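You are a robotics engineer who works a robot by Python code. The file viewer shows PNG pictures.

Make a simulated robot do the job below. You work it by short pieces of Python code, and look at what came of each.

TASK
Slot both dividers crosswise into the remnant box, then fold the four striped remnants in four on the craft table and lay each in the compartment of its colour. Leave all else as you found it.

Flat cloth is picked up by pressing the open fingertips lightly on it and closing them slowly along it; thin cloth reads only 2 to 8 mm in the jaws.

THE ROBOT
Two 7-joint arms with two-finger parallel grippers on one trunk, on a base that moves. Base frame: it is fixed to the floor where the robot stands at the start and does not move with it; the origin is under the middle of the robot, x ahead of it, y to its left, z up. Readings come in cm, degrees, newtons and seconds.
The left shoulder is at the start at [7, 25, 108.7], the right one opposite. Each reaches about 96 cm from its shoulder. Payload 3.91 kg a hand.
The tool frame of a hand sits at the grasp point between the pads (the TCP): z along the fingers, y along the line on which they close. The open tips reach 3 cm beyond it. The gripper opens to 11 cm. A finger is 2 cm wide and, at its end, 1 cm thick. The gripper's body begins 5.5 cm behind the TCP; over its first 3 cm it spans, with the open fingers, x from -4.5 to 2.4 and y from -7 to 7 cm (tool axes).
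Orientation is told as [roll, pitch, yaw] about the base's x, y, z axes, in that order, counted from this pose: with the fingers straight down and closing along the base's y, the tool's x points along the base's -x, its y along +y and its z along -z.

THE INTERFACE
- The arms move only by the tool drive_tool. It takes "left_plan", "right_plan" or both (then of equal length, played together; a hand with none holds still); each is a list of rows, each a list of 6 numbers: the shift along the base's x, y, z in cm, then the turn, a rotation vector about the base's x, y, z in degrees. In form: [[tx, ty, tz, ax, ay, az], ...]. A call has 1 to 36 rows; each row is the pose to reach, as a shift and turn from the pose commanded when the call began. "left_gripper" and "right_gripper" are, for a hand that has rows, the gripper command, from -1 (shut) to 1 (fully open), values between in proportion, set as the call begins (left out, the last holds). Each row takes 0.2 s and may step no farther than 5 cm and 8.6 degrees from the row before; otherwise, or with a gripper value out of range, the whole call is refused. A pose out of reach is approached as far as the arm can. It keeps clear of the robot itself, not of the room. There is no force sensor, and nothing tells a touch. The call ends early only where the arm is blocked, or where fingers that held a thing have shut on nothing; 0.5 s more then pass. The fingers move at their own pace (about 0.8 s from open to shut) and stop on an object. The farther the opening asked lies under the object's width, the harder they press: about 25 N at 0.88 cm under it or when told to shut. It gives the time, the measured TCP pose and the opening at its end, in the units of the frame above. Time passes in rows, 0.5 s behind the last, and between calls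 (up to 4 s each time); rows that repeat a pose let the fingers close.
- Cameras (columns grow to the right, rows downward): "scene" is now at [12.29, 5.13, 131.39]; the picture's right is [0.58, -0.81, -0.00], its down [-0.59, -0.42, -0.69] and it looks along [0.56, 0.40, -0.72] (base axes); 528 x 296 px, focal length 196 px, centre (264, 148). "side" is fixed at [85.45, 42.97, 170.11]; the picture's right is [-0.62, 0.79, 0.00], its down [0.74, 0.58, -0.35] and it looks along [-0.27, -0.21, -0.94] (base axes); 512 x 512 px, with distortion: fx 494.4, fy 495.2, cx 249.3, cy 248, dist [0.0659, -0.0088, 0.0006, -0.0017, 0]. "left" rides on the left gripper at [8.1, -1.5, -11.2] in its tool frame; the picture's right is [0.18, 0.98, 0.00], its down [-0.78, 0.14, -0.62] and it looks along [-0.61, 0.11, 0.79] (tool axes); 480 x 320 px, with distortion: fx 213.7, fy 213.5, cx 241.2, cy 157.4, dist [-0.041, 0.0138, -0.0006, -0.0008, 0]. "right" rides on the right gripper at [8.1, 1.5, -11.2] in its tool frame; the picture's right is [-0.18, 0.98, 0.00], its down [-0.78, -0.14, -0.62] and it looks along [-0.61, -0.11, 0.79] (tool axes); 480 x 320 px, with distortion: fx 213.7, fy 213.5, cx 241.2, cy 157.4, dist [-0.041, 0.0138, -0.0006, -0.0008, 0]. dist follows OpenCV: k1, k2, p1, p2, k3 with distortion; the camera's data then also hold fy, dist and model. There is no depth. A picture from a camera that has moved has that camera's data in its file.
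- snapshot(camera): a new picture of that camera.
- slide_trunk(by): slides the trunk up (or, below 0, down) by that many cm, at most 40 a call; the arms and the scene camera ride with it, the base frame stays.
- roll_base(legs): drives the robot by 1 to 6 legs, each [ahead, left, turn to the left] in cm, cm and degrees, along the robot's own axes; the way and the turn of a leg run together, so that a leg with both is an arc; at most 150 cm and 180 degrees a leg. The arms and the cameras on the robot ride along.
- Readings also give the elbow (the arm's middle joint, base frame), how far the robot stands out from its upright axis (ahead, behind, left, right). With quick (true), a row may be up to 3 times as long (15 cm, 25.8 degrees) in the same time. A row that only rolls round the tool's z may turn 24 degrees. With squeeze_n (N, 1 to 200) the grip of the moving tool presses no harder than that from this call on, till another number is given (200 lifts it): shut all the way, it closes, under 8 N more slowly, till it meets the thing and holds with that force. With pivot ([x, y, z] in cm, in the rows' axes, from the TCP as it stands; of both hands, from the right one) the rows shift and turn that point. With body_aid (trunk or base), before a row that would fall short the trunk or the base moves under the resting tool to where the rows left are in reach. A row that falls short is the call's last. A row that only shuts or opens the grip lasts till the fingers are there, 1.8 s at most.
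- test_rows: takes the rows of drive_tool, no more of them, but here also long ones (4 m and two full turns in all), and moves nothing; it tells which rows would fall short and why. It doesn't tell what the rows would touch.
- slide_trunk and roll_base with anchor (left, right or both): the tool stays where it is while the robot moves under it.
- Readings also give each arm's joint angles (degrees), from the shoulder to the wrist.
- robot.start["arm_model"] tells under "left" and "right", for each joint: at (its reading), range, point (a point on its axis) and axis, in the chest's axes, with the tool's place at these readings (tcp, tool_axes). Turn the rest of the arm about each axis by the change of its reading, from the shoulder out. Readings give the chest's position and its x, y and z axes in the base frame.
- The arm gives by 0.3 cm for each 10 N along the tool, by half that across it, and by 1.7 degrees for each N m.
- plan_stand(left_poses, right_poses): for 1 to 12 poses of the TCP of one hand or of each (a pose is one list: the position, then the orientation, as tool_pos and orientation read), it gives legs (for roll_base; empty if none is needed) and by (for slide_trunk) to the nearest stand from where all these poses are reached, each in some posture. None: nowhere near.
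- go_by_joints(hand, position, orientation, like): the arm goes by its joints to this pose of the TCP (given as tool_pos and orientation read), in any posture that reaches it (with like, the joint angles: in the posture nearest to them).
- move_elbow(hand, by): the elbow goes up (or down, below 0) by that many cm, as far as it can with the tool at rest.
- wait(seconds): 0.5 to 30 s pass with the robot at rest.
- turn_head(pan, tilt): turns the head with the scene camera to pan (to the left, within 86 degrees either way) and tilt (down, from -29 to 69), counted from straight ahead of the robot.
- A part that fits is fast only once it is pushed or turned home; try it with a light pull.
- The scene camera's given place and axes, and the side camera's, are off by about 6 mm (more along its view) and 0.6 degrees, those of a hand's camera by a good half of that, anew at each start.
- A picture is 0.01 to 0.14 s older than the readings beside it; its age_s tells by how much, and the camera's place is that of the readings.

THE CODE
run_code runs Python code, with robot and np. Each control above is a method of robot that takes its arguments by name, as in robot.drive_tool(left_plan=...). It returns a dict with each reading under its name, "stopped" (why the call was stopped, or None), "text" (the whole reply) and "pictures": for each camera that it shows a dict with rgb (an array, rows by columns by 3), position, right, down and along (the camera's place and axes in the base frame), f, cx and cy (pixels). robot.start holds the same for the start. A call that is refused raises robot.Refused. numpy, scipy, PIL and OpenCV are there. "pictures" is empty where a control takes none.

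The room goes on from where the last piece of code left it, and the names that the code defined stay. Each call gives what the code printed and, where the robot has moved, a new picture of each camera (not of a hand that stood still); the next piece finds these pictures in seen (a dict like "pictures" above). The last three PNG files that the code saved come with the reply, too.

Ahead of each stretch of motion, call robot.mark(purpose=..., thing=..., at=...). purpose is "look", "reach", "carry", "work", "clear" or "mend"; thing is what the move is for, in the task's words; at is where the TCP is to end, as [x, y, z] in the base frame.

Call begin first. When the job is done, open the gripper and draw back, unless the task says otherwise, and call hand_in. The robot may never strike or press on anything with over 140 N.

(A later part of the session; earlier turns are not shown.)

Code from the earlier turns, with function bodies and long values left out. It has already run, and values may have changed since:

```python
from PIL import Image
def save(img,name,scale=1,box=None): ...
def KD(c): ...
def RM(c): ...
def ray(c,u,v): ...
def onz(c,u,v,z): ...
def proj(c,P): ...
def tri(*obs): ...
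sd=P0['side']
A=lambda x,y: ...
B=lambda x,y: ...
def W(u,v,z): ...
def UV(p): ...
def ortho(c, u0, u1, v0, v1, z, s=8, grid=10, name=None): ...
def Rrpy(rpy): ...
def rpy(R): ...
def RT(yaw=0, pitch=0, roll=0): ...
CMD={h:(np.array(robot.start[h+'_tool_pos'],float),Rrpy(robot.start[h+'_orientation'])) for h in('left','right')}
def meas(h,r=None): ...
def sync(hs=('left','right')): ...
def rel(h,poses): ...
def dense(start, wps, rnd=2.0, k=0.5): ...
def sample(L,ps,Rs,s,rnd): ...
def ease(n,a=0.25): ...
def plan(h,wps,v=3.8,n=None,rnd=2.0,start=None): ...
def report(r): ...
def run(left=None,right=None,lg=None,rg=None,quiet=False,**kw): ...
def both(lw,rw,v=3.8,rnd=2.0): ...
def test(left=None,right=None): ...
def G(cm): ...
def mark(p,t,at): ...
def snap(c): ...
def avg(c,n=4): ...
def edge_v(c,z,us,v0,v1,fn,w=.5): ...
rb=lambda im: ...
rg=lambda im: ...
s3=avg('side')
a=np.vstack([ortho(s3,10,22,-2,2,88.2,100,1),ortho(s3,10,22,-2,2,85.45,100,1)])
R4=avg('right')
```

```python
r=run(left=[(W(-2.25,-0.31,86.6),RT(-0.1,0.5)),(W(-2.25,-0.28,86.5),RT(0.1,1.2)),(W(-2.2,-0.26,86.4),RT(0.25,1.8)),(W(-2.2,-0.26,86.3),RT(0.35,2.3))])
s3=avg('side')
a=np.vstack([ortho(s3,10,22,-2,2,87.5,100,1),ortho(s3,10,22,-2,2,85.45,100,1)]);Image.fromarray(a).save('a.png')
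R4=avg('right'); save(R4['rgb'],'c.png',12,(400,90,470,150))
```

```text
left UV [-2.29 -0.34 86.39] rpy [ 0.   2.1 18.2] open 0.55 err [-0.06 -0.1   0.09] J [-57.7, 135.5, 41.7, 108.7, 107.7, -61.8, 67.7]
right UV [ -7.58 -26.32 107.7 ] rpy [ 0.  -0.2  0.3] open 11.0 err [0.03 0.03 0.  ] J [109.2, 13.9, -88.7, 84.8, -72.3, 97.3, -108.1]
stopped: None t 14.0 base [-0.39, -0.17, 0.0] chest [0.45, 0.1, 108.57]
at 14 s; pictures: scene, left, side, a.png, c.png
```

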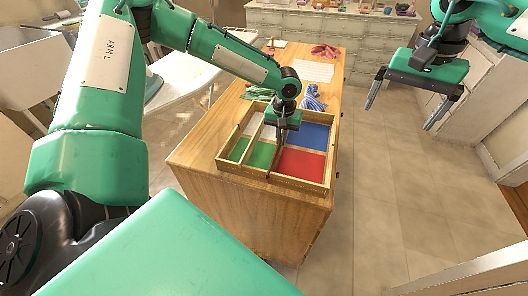

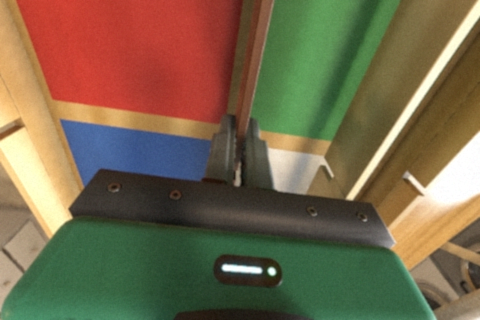

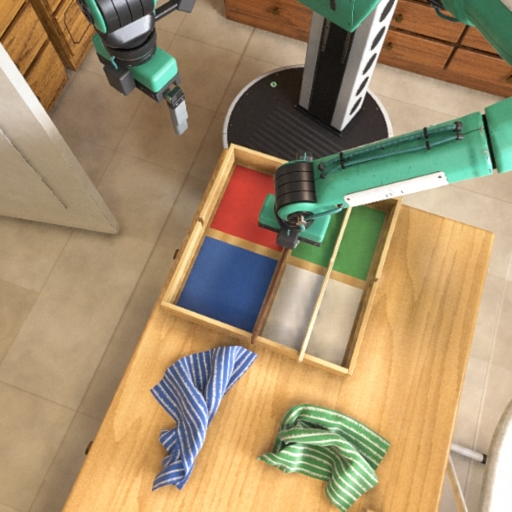

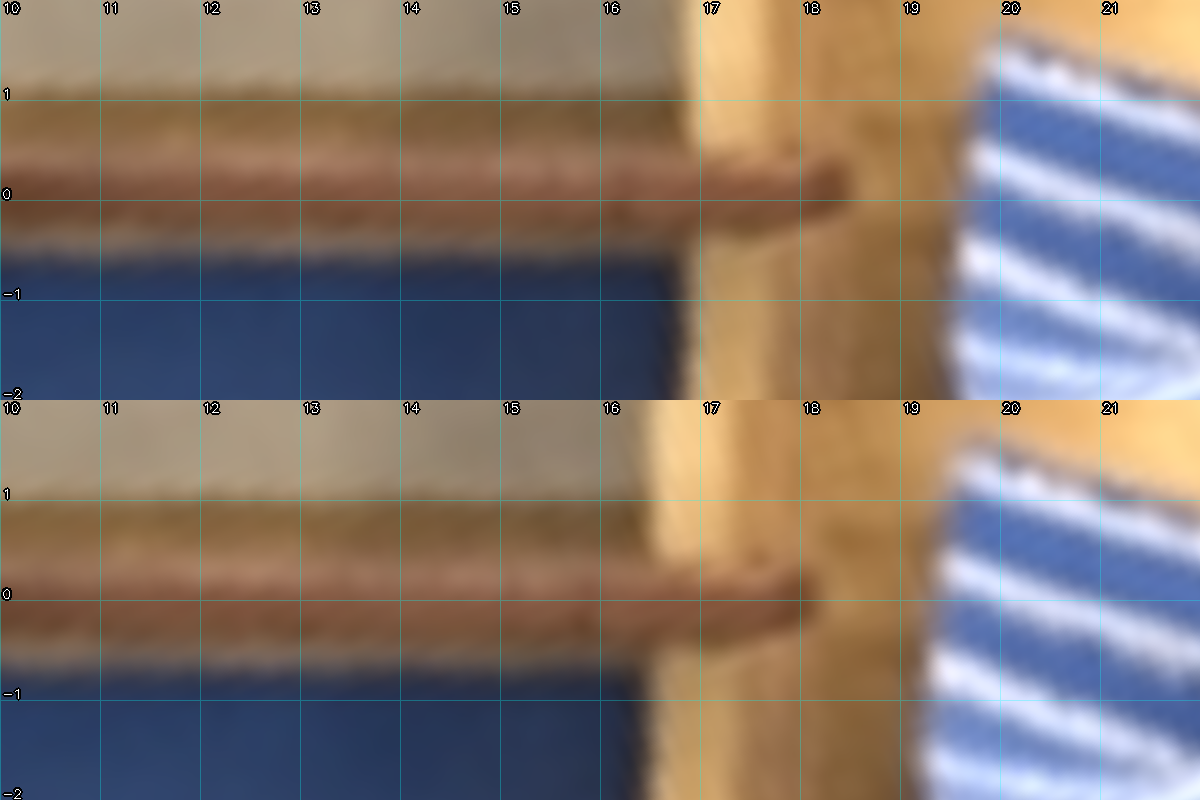

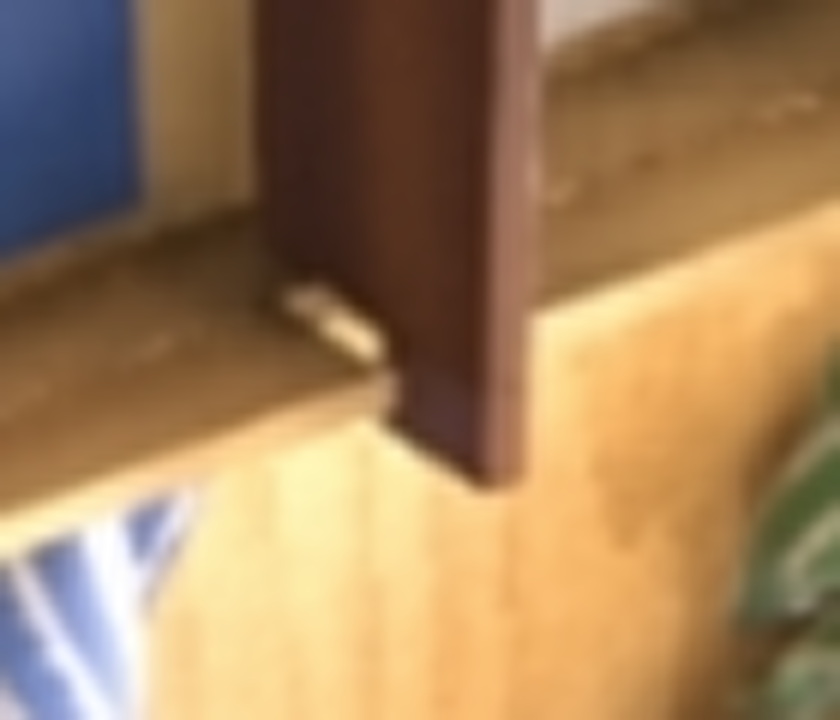

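```python
mark('work','dark divider',W(-2.1,-0.28,85.2))
r=run(left=plan('left',[(W(-2.1,-0.28,84.8),RT(0.3,3.8))],n=4))
s3=avg('side');c3=avg('scene')
ortho(s3,-22,22,-10,10,85.45,30,2,'a.png')
save(c3['rgb'],'b.png',10,(208,88,348,203))
R4=avg('right'); save(R4['rgb'],'c.png',12,(400,80,470,140))
```

```text
left UV [-2.21 -0.32 85.37] rpy [-0.1  3.7 18.1] open 0.55 err [-0.1  -0.07  0.57] J [-59.4, 135.8, 41.8, 107.2, 108.9, -61.6, 66.1]
right UV [ -7.73 -26.33 107.75] rpy [ 0.  -0.2  0.3] open 11.0 err [-0.11 -0.02  0.05] J [109.1, 13.9, -88.7, 84.8, -72.3, 97.3, -108.1]
stopped: None t 15.1 base [-0.39, -0.17, 0.0] chest [0.34, 0.07, 108.62]
at 15 s; pictures: scene, left, side, a.png, b.png, c.png
```

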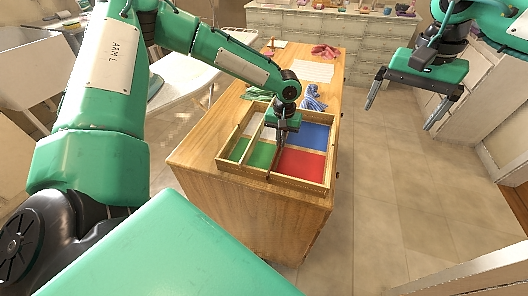

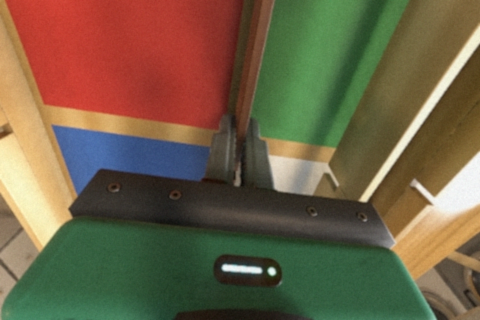

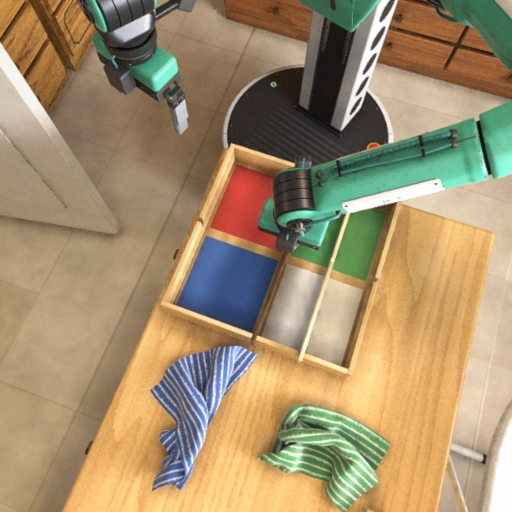

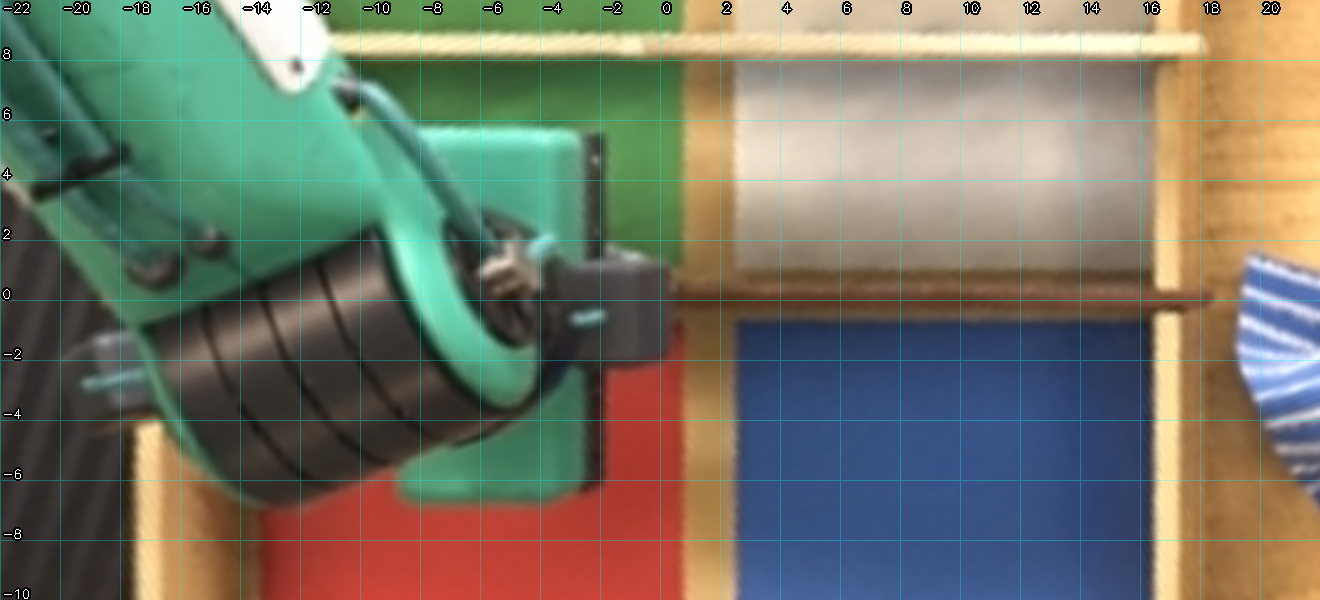

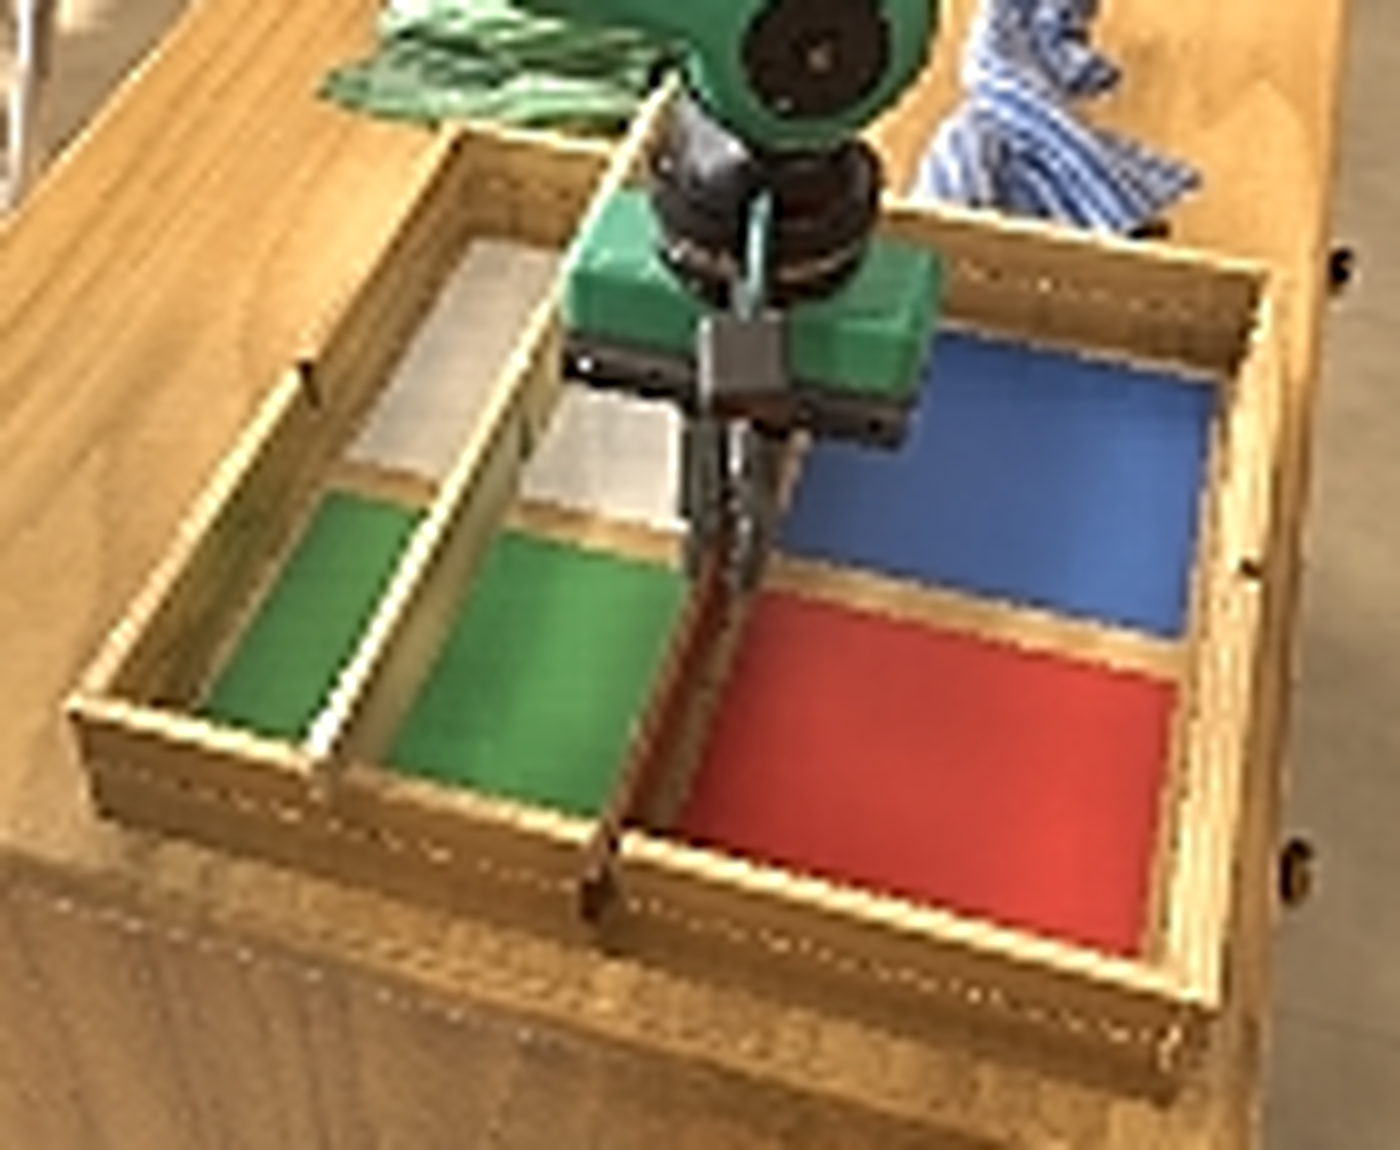

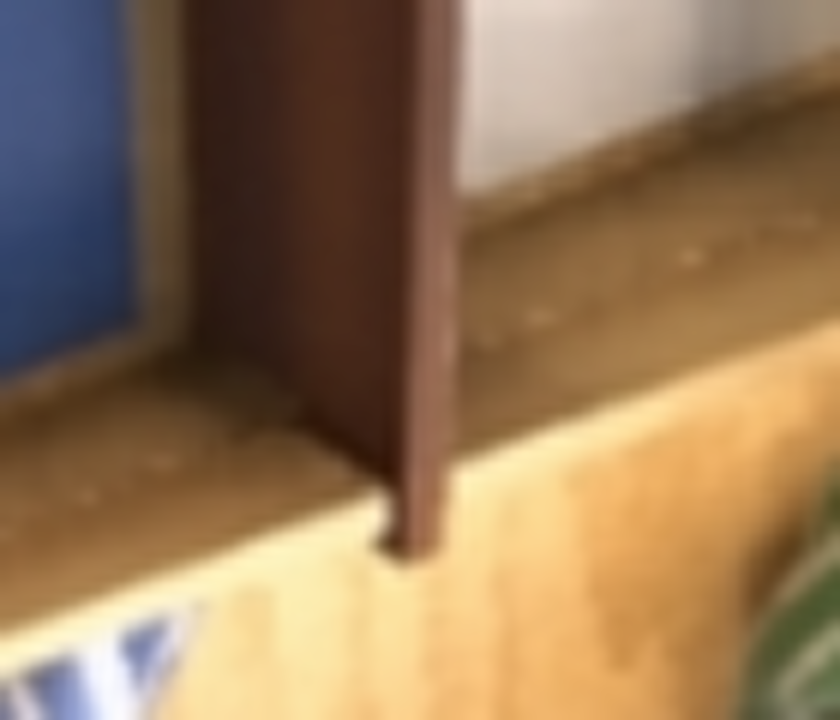

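```python
r=run(left=plan('left',[(W(-2.1,-0.28,83.9),RT(0.3,3.8))],n=2))
r=run(left=plan('left',[(W(-2.15,-0.28,85.5),RT(0.3,3.8))],n=3))
R4=avg('right'); save(R4['rgb'],'c.png',12,(400,80,470,140))
```

```text
left UV [-2.2  -0.38 84.99] rpy [-0.   3.6 18.1] open 0.57 err [-0.07 -0.12  1.09] J [-59.9, 136.1, 41.7, 107.0, 108.7, -61.2, 66.1]
right UV [ -7.69 -26.32 107.69] rpy [ 0.  -0.2  0.3] open 11.0 err [-0.08  0.   -0.01] J [109.0, 13.9, -88.7, 84.6, -72.4, 97.3, -108.3]
stopped: None t 15.8 base [-0.4, -0.17, 0.0] chest [0.24, 0.05, 108.6]
left UV [-2.22 -0.37 85.6 ] rpy [-0.1  3.3 18. ] open 0.55 err [-0.04 -0.11  0.1 ] J [-58.8, 135.7, 41.6, 107.8, 108.8, -61.5, 66.3]
right UV [ -7.62 -26.34 107.73] rpy [ 0.  -0.2  0.3] open 11.0 err [0.   0.   0.03] J [109.2, 13.9, -88.6, 84.8, -72.3, 97.4, -108.1]
stopped: None t 16.7 base [-0.38, -0.17, 0.0] chest [0.5, 0.11, 108.58]
at 17 s; pictures: scene, side, c.png
```

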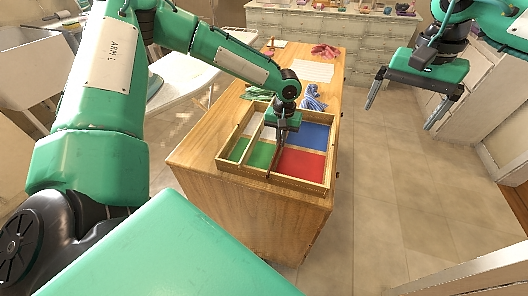

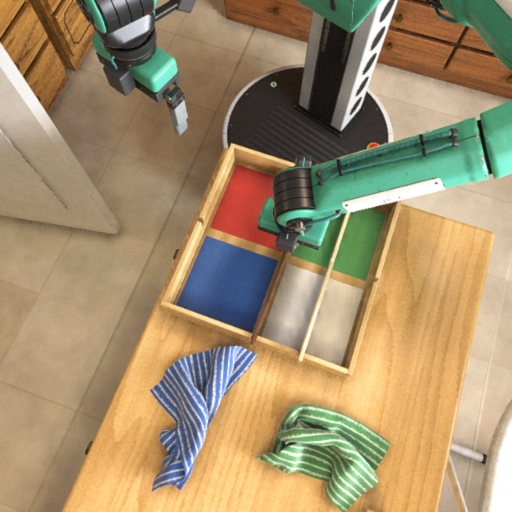

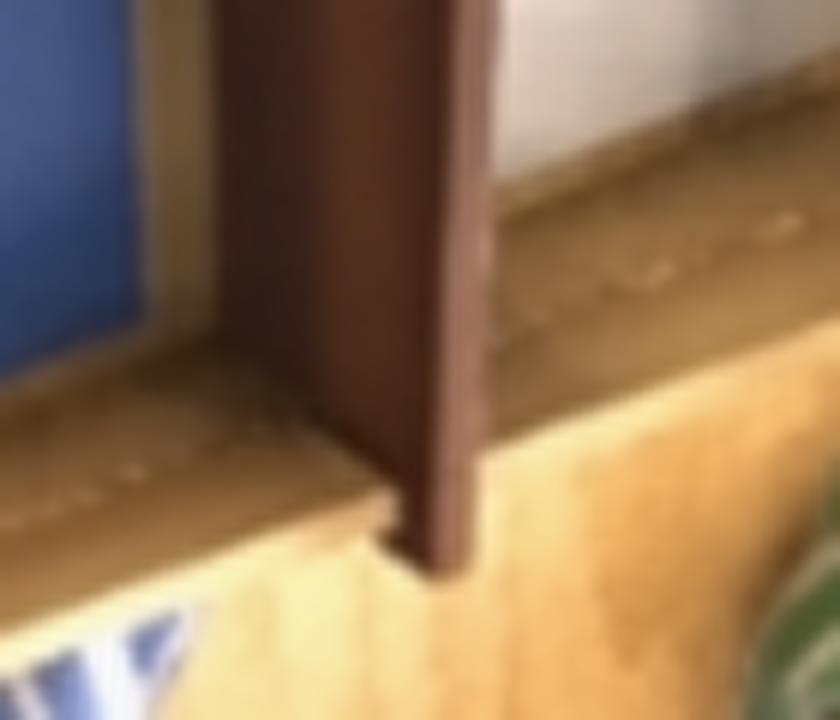

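```python
mark('work','dark divider',W(-2.1,-0.28,85.0))
r=run(left=plan('left',[(W(-2.12,-0.28,84.6),RT(0.3,3.8))],n=2))
mark('reach','light divider',W(-2.3,8.1,87.8))
p0=CMD['left']
pl=[(W(-2.12,-0.28,84.9),p0[1])]
pl+=plan('left',[(W(-2.2,-0.28,93),RT(0.2,0)),(W(-2.3,8.15,93.2),RT(0.2)),(W(-2.3,8.15,91.8),RT(0.2))],start=pl[0],v=3)
r=run(left=pl,lg=G(3.5))
L5=avg('left');s3=avg('side')
ortho(L5,-12,8,-3,18,87.7,50,1,'a.png')
ortho(s3,-22,22,-10,10,85.45,30,2,'b.png')
R4=avg('right'); save(R4['rgb'],'c.png',12,(400,80,470,140))
```

```text
left UV [-2.22 -0.36 84.98] rpy [-0.2  3.5 18. ] open 0.55 err [-0.07 -0.11  0.38] J [-59.5, 135.9, 41.4, 107.5, 108.6, -60.9, 66.2]
right UV [ -7.65 -26.34 107.73] rpy [ 0.  -0.2  0.3] open 11.0 err [-0.03 -0.01  0.03] J [109.2, 14.0, -88.6, 84.8, -72.3, 97.3, -108.1]
stopped: None t 17.3 base [-0.39, -0.17, 0.0] chest [0.47, 0.09, 108.6]
left UV [-2.43  8.09 91.88] rpy [ 0.   0.1 18. ] open 3.54 err [-0.11 -0.1   0.08] J [-46.3, 122.6, 38.1, 112.8, 106.0, -70.3, 60.3]
right UV [ -7.58 -26.36 107.68] rpy [ 0.  -0.1  0.3] open 11.0 err [ 0.04 -0.01 -0.02] J [109.1, 14.0, -88.7, 84.8, -72.3, 97.3, -108.2]
stopped: None t 19.5 base [-0.39, -0.17, 0.0] chest [0.44, 0.14, 108.66]
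at 20 s; pictures: scene, left, side, a.png, b.png, c.png
```

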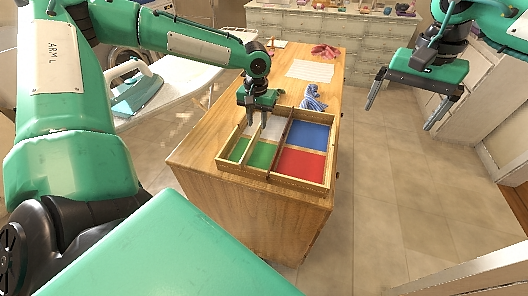

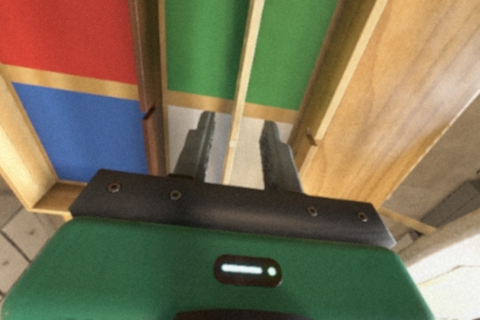

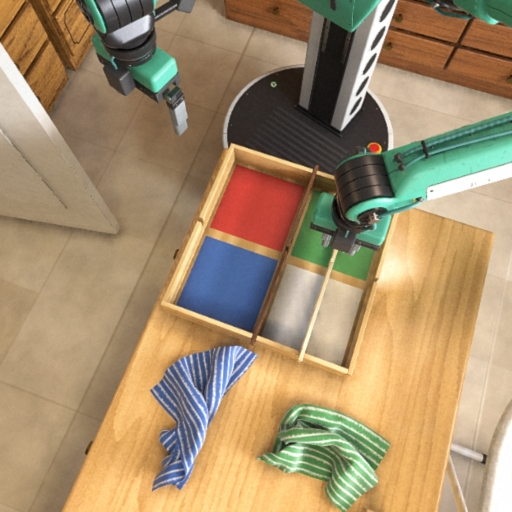

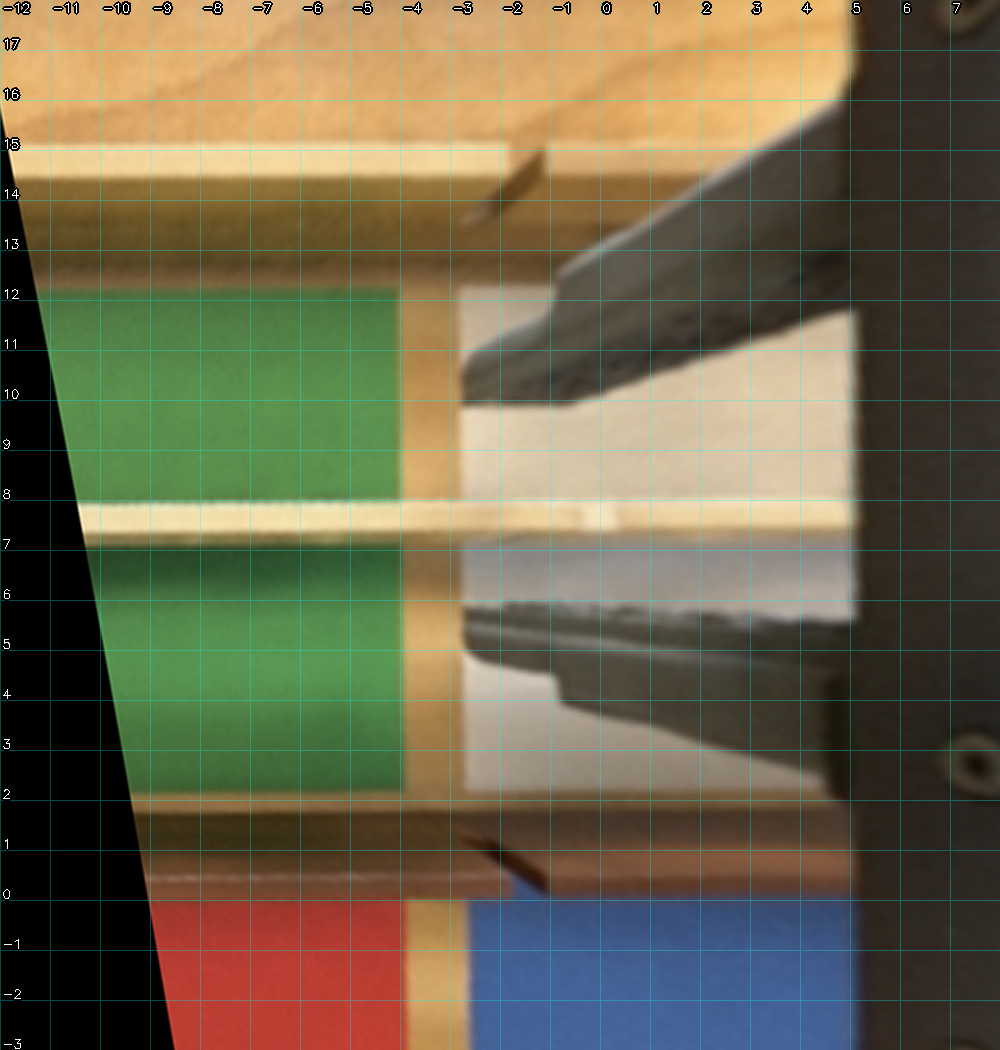

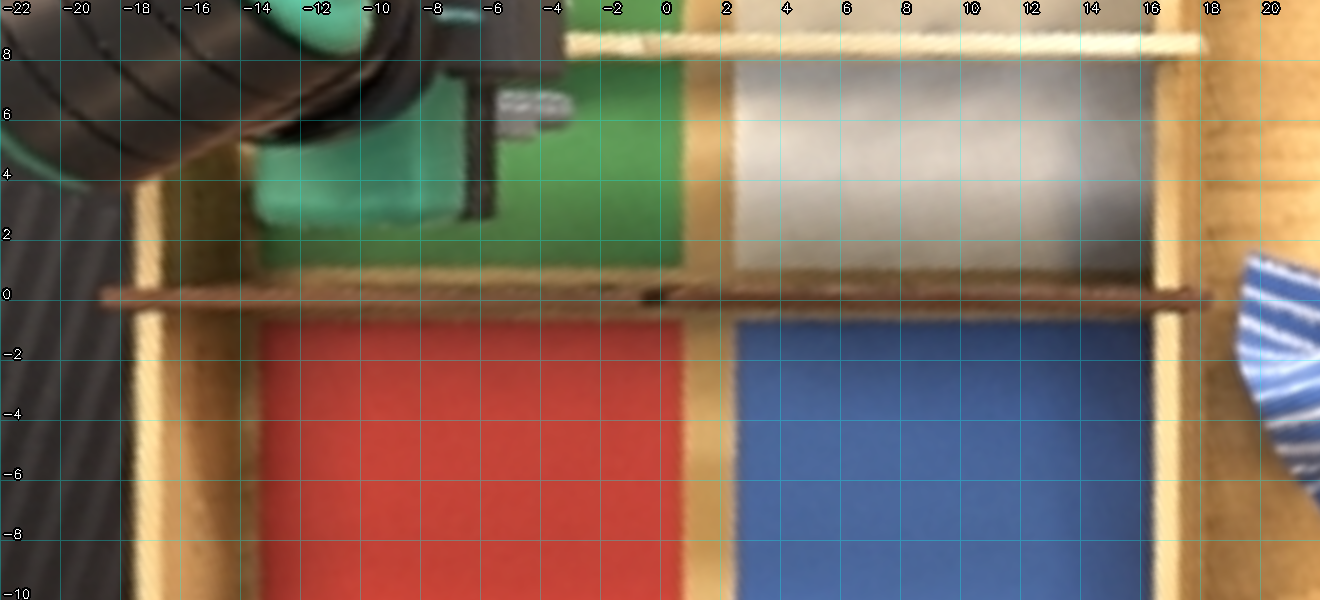

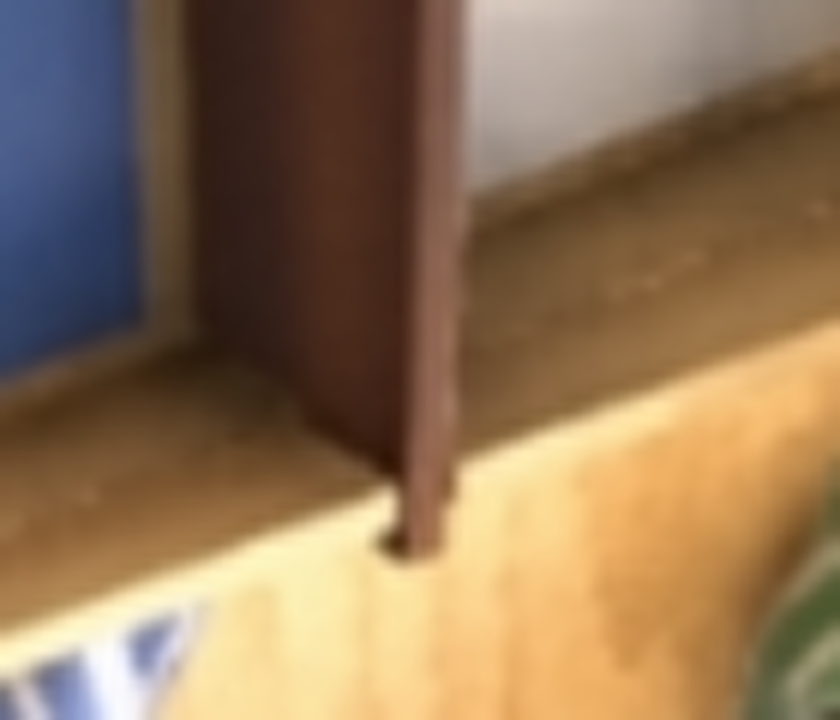

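```python
pl=plan('left',[(W(-2.3,8.08,87.8),RT(0.2))],v=2)
pl2=plan('left',[(W(-2.3,8.08,91.8),RT(0.2)),(W(-1.2,5,92),RT(-45)),(W(0,2.1,91.6),RT(-90)),(W(0,2.1,90.9),RT(-90))],start=pl[-1],v=3.5,rnd=1.0)
r=test(left=pl+pl2)
if 'every row' in r['text']:
    r=run(left=pl,quiet=True)
    r=run(left=[CMD['left']],lg=-1); L6=avg('left',2); g6=meas('left')
    mark('carry','light divider',W(0,2.1,90.9))
    r=run(left=pl2)
    s3=avg('side');L7=avg('left');R4=avg('right');c3=avg('scene')
    ortho(s3,-10,10,-21,21,90.95,30,1,'a.png')
```

```text
every row is in reach
left UV [-2.45  8.05 87.93] rpy [ 0.   0.2 18.1] open 0.55 err [-0.13 -0.07  0.13] J [-51.1, 122.8, 37.7, 112.7, 102.6, -66.2, 61.7]
right UV [ -7.61 -26.32 107.7 ] rpy [ 0.  -0.2  0.3] open 11.0 err [0.   0.02 0.  ] J [109.1, 14.0, -88.7, 84.9, -72.4, 97.2, -108.1]
stopped: None t 21.0 base [-0.39, -0.17, 0.0] chest [0.42, 0.15, 108.71]
left UV [-0.13  2.05 90.99] rpy [ -0.1   0.  -72.1] open 0.55 err [-0.11 -0.09  0.09] J [-55.2, 130.5, 45.8, 107.1, 107.2, -68.9, -26.3]
right UV [ -7.61 -26.32 107.69] rpy [-0.1 -0.2  0.3] open 11.0 err [ 0.    0.02 -0.01] J [109.1, 14.0, -88.7, 84.8, -72.3, 97.3, -108.1]
stopped: None t 24.9 base [-0.39, -0.17, 0.0] chest [0.45, 0.13, 108.66]
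at 25 s; pictures: scene, left, side, a.png
```

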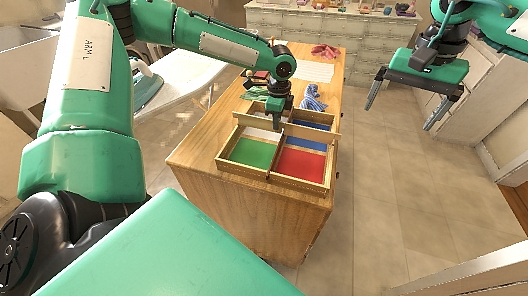

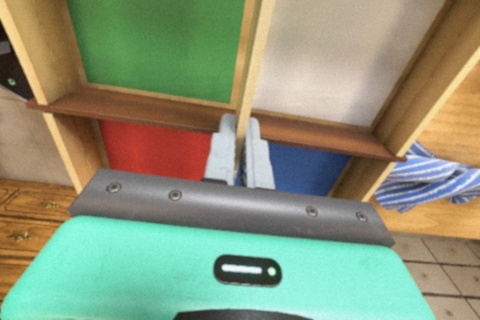

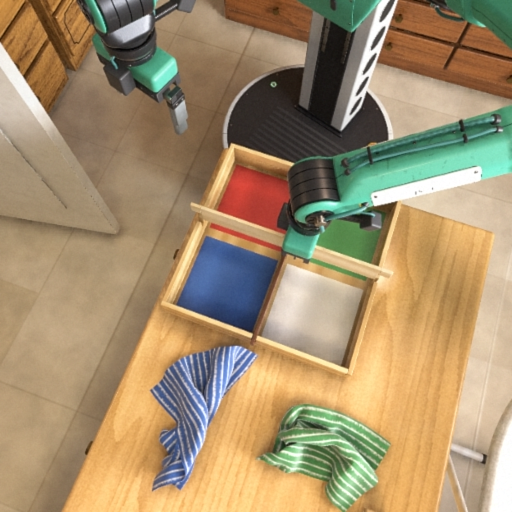

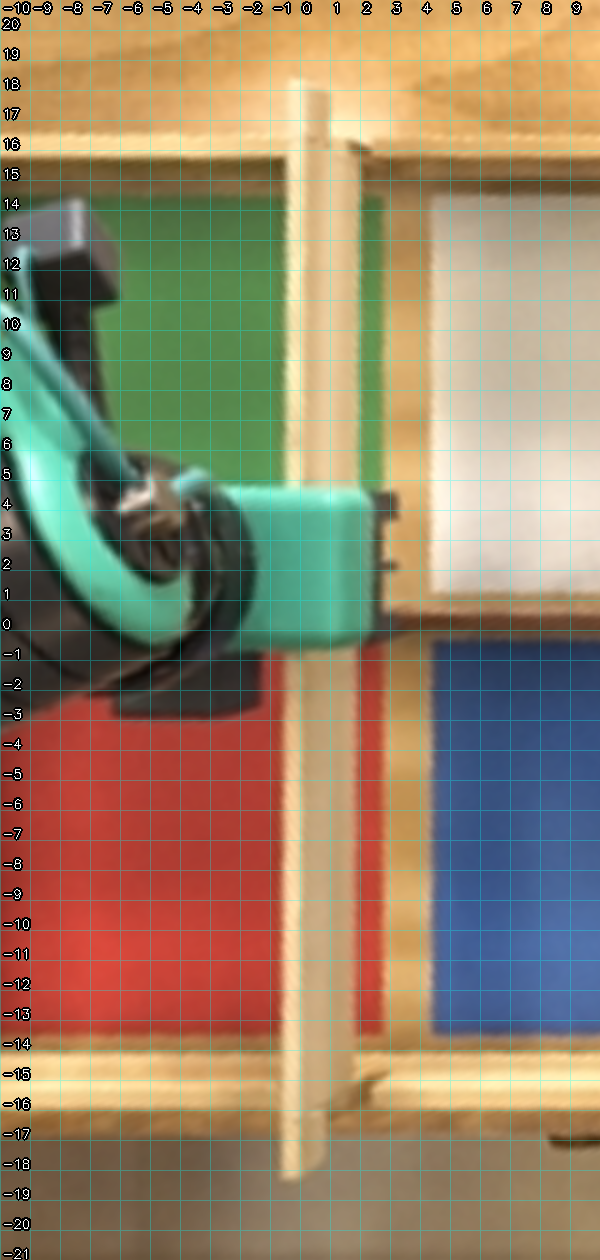

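```python
def edge_u(c,z,vs,u0,u1,fn,w=.5):
    out=[]
    for v in vs:
        im=ortho(c,u0,u1,v-w,v+w,z,50,0).astype(float); pr=fn(im).mean(0)
        us_=u0+(np.arange(len(pr))+.5)/50
        a,b=pr[:5].mean(),pr[-5:].mean(); t=(pr-b)/(a-b)
        i=np.where(t>.5)[0].max(); out.append(us_[i]+(t[i]-.5)/(t[i]-t[i+1])/50)
    return np.array(out)
def lightfit(s,z):
    v1=np.arange(6,13.5,1.);v2=np.arange(-12,-3.5,1.)
    e1=edge_u(s,z,v1,-1.3,0.1,lambda im:im[...,0]);e2=edge_u(s,z,v2,-1.3,0.0,lambda im:im[...,1])
    print(e1,e2); k=np.polyfit(np.r_[v1,v2],np.r_[e1,e2],1); print('back edge at v=+17,0,-17',np.polyval(k,[17,0,-17]))
lightfit(s3,90.91)
a=np.vstack([np.hstack([ortho(sd,-3,3,14,20,85.45,100,1),ortho(sd,-3,3,-20,-14,85.45,100,1)]),np.hstack([ortho(s3,-3,3,14,20,90.91,100,1),ortho(s3,-3,3,-20,-14,90.91,100,1)])]);Image.fromarray(a).save('a.png')
save(c3['rgb'],'b.png',10,(208,88,348,203))
save(R4['rgb'],'c.png',6,(260,0,480,160))
```

```text
[-0.53 -0.5  -0.5  -0.49 -0.49 -0.48 -0.47 -0.48] [-0.61 -0.61 -0.6  -0.6  -0.59 -0.57 -0.58 -0.56 -0.56]
back edge at v=+17,0,-17 [-0.45 -0.54 -0.64]
at 25 s; pictures: a.png, b.png, c.png
```

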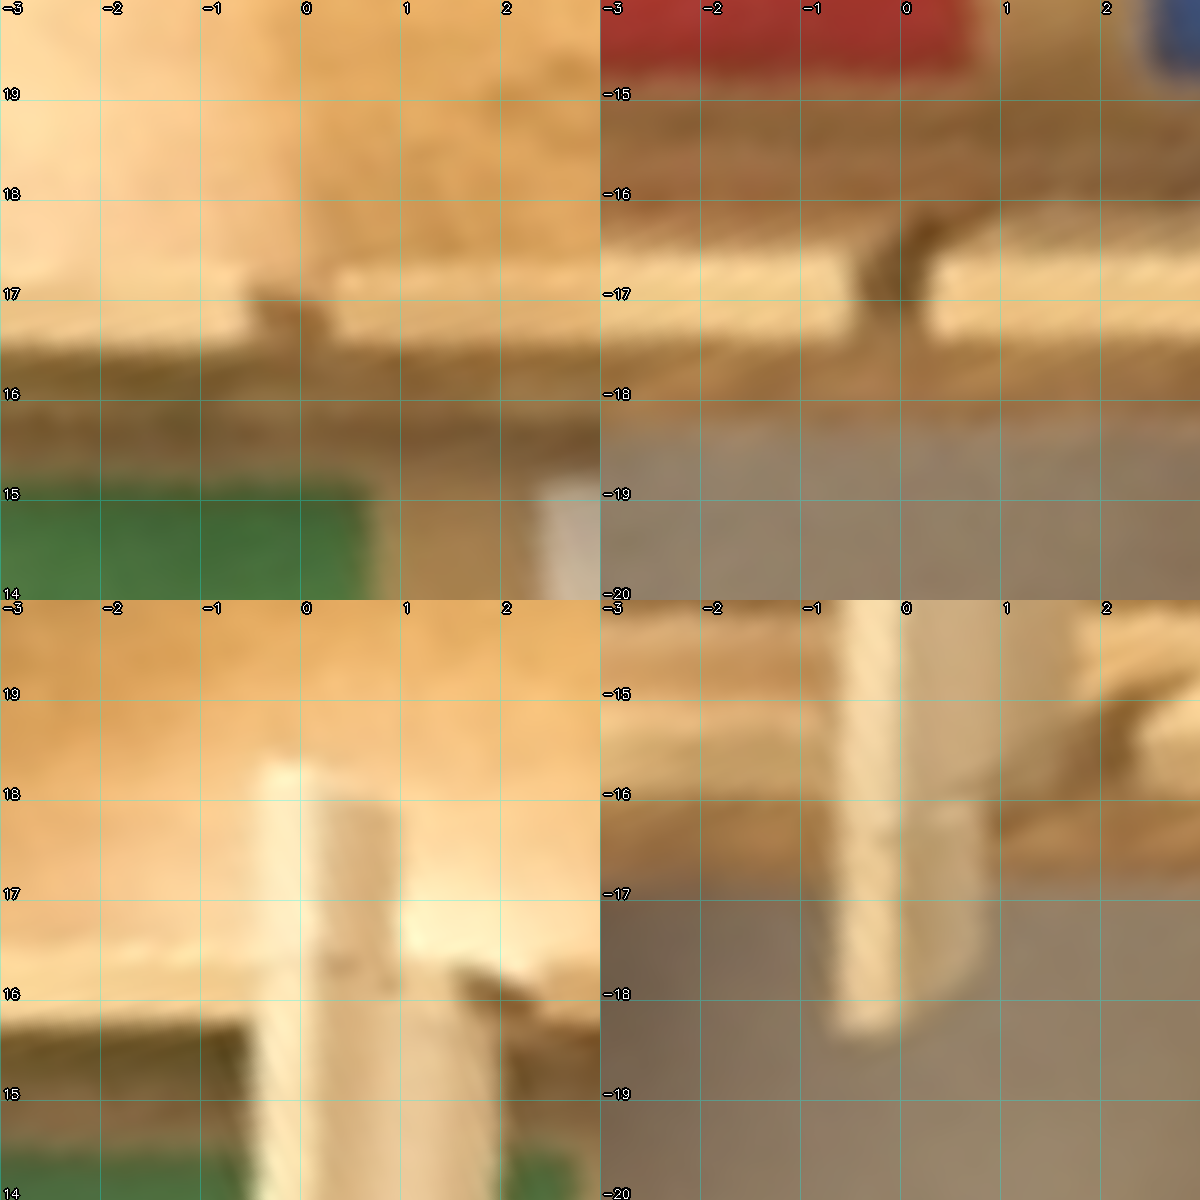

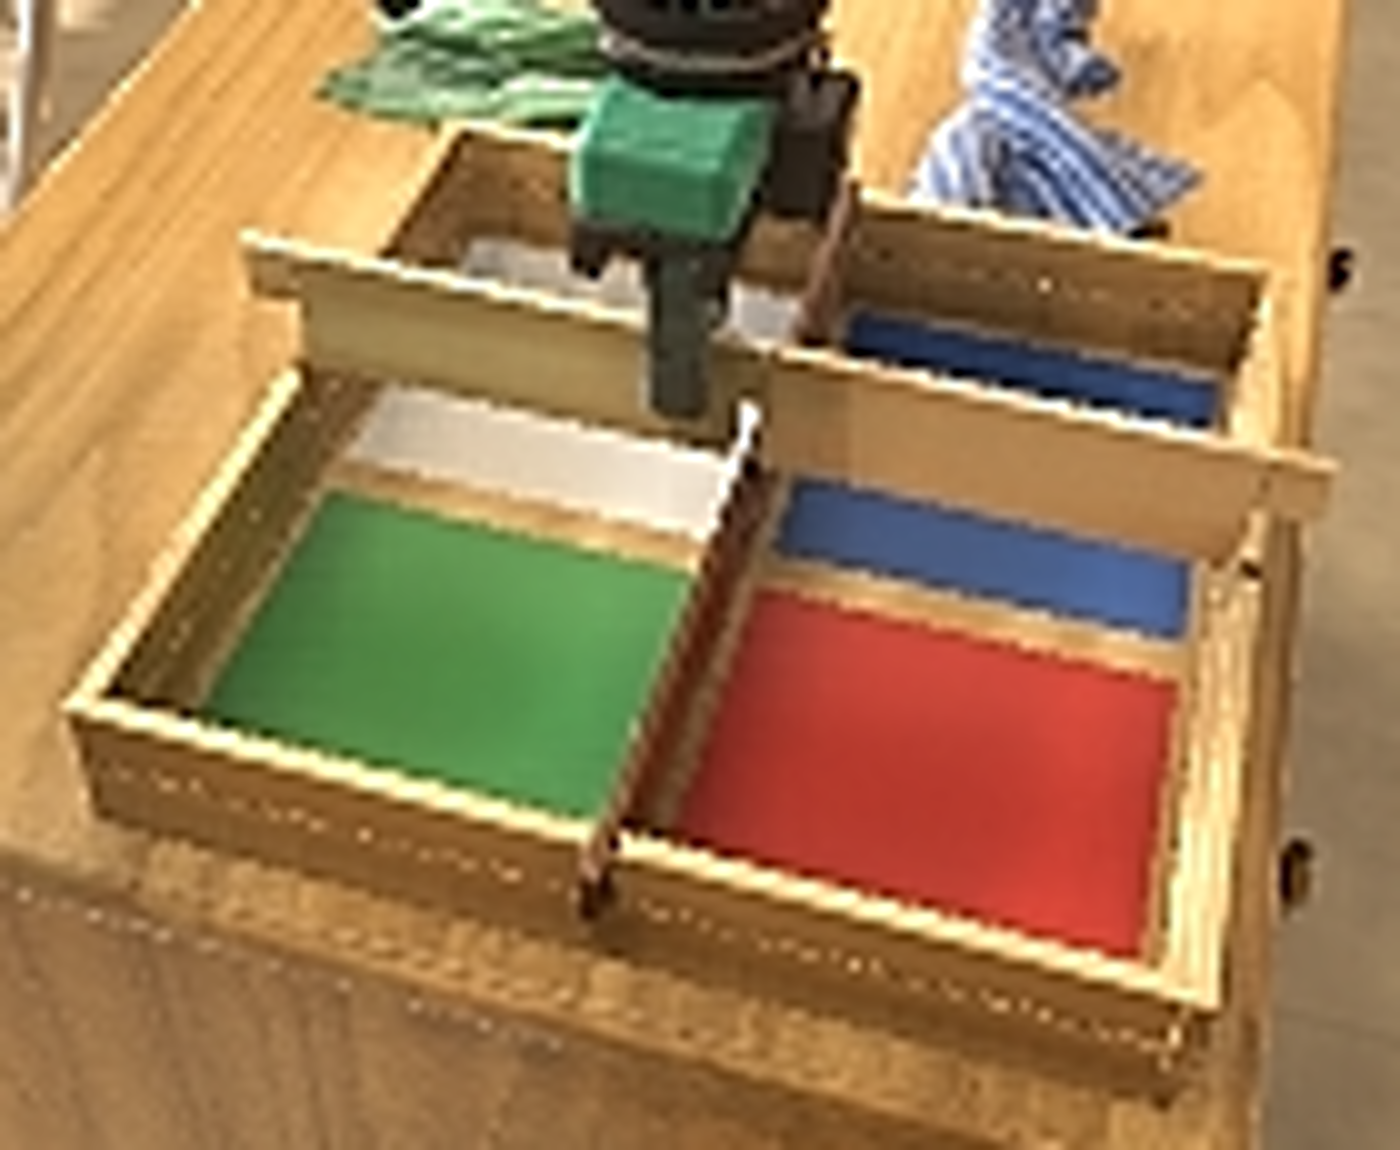

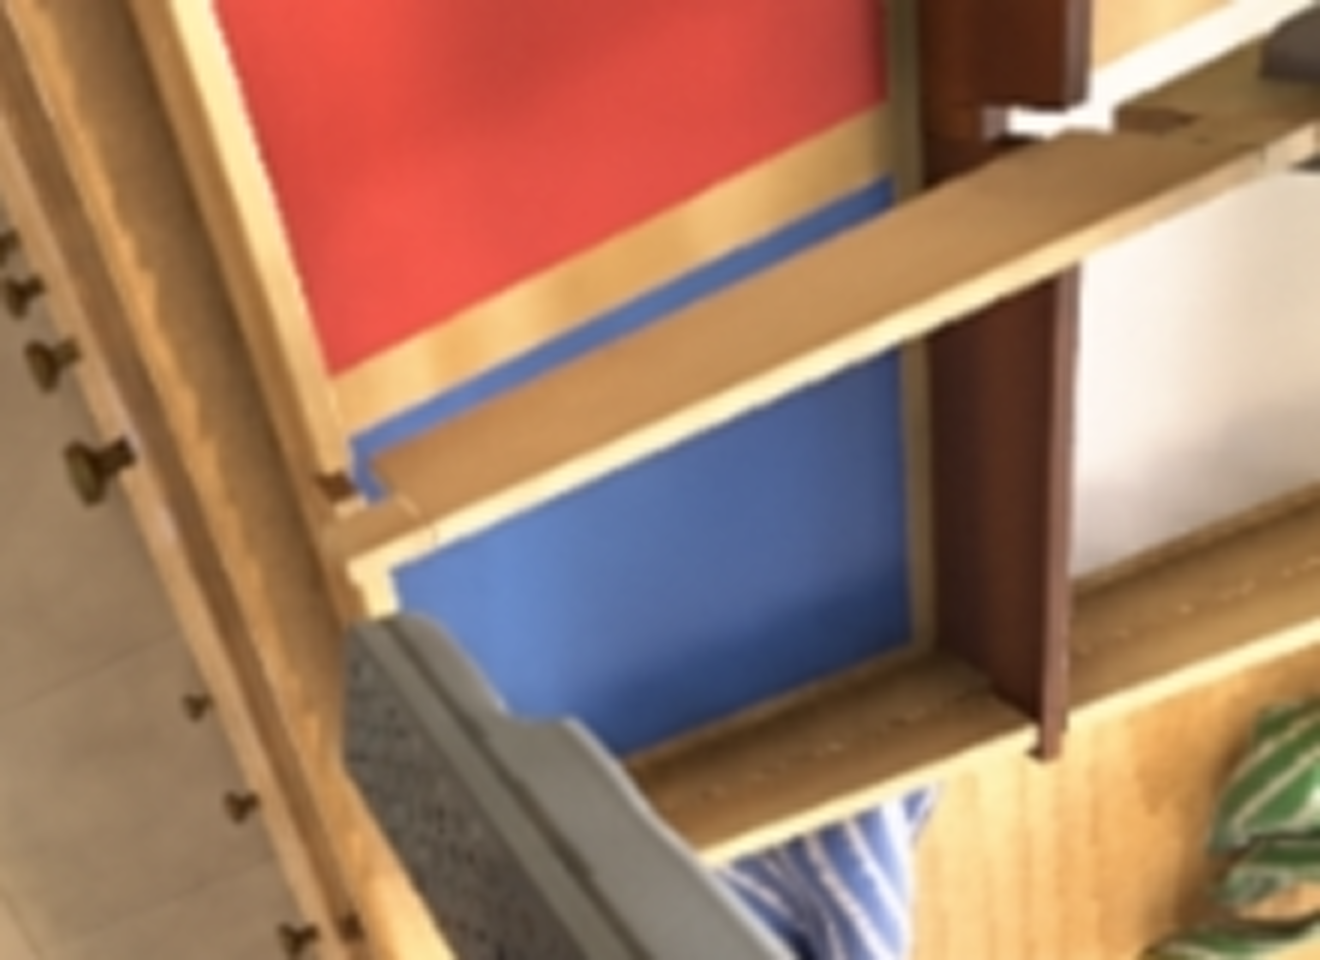

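```python
mark('carry','light divider',W(0.14,2.1,85.4))
r=run(left=plan('left',[(W(0.14,2.08,88.1),RT(-89.65))],n=6))
s3=avg('side');R4=avg('right');c3=avg('scene')
zt=87.85+meas('left')[0][2]-87.93
lightfit(s3,zt)
a=np.vstack([np.hstack([ortho(s3,-3,3,14,20,85.45,100,1),ortho(s3,-3,3,-20,-14,85.45,100,1)]),np.hstack([ortho(s3,-3,3,14,20,zt,100,1),ortho(s3,-3,3,-20,-14,zt,100,1)])]);Image.fromarray(a).save('a.png')
save(c3['rgb'],'b.png',10,(208,88,348,203))
save(R4['rgb'],'c.png',6,(260,0,480,160))
```

```text
left UV [-0.    2.02 88.17] rpy [ -0.1   0.  -72.1] open 0.55 err [-0.12 -0.1   0.07] J [-55.8, 132.5, 41.7, 106.8, 106.9, -63.9, -26.3]
right UV [ -7.61 -26.32 107.69] rpy [-0.1 -0.2  0.3] open 11.0 err [ 0.    0.02 -0.01] J [109.1, 14.0, -88.7, 84.8, -72.3, 97.3, -108.1]
stopped: None t 26.6 base [-0.39, -0.17, 0.0] chest [0.45, 0.13, 108.62]
[-0.28 -0.29 -0.28 -0.27 -0.27 -0.25 -0.27 -0.25] [-0.39 -0.37 -0.39 -0.37 -0.37 -0.36 -0.34 -0.35 -0.34]
back edge at v=+17,0,-17 [-0.23 -0.32 -0.41]
at 27 s; pictures: scene, left, side, a.png, b.png, c.png
```

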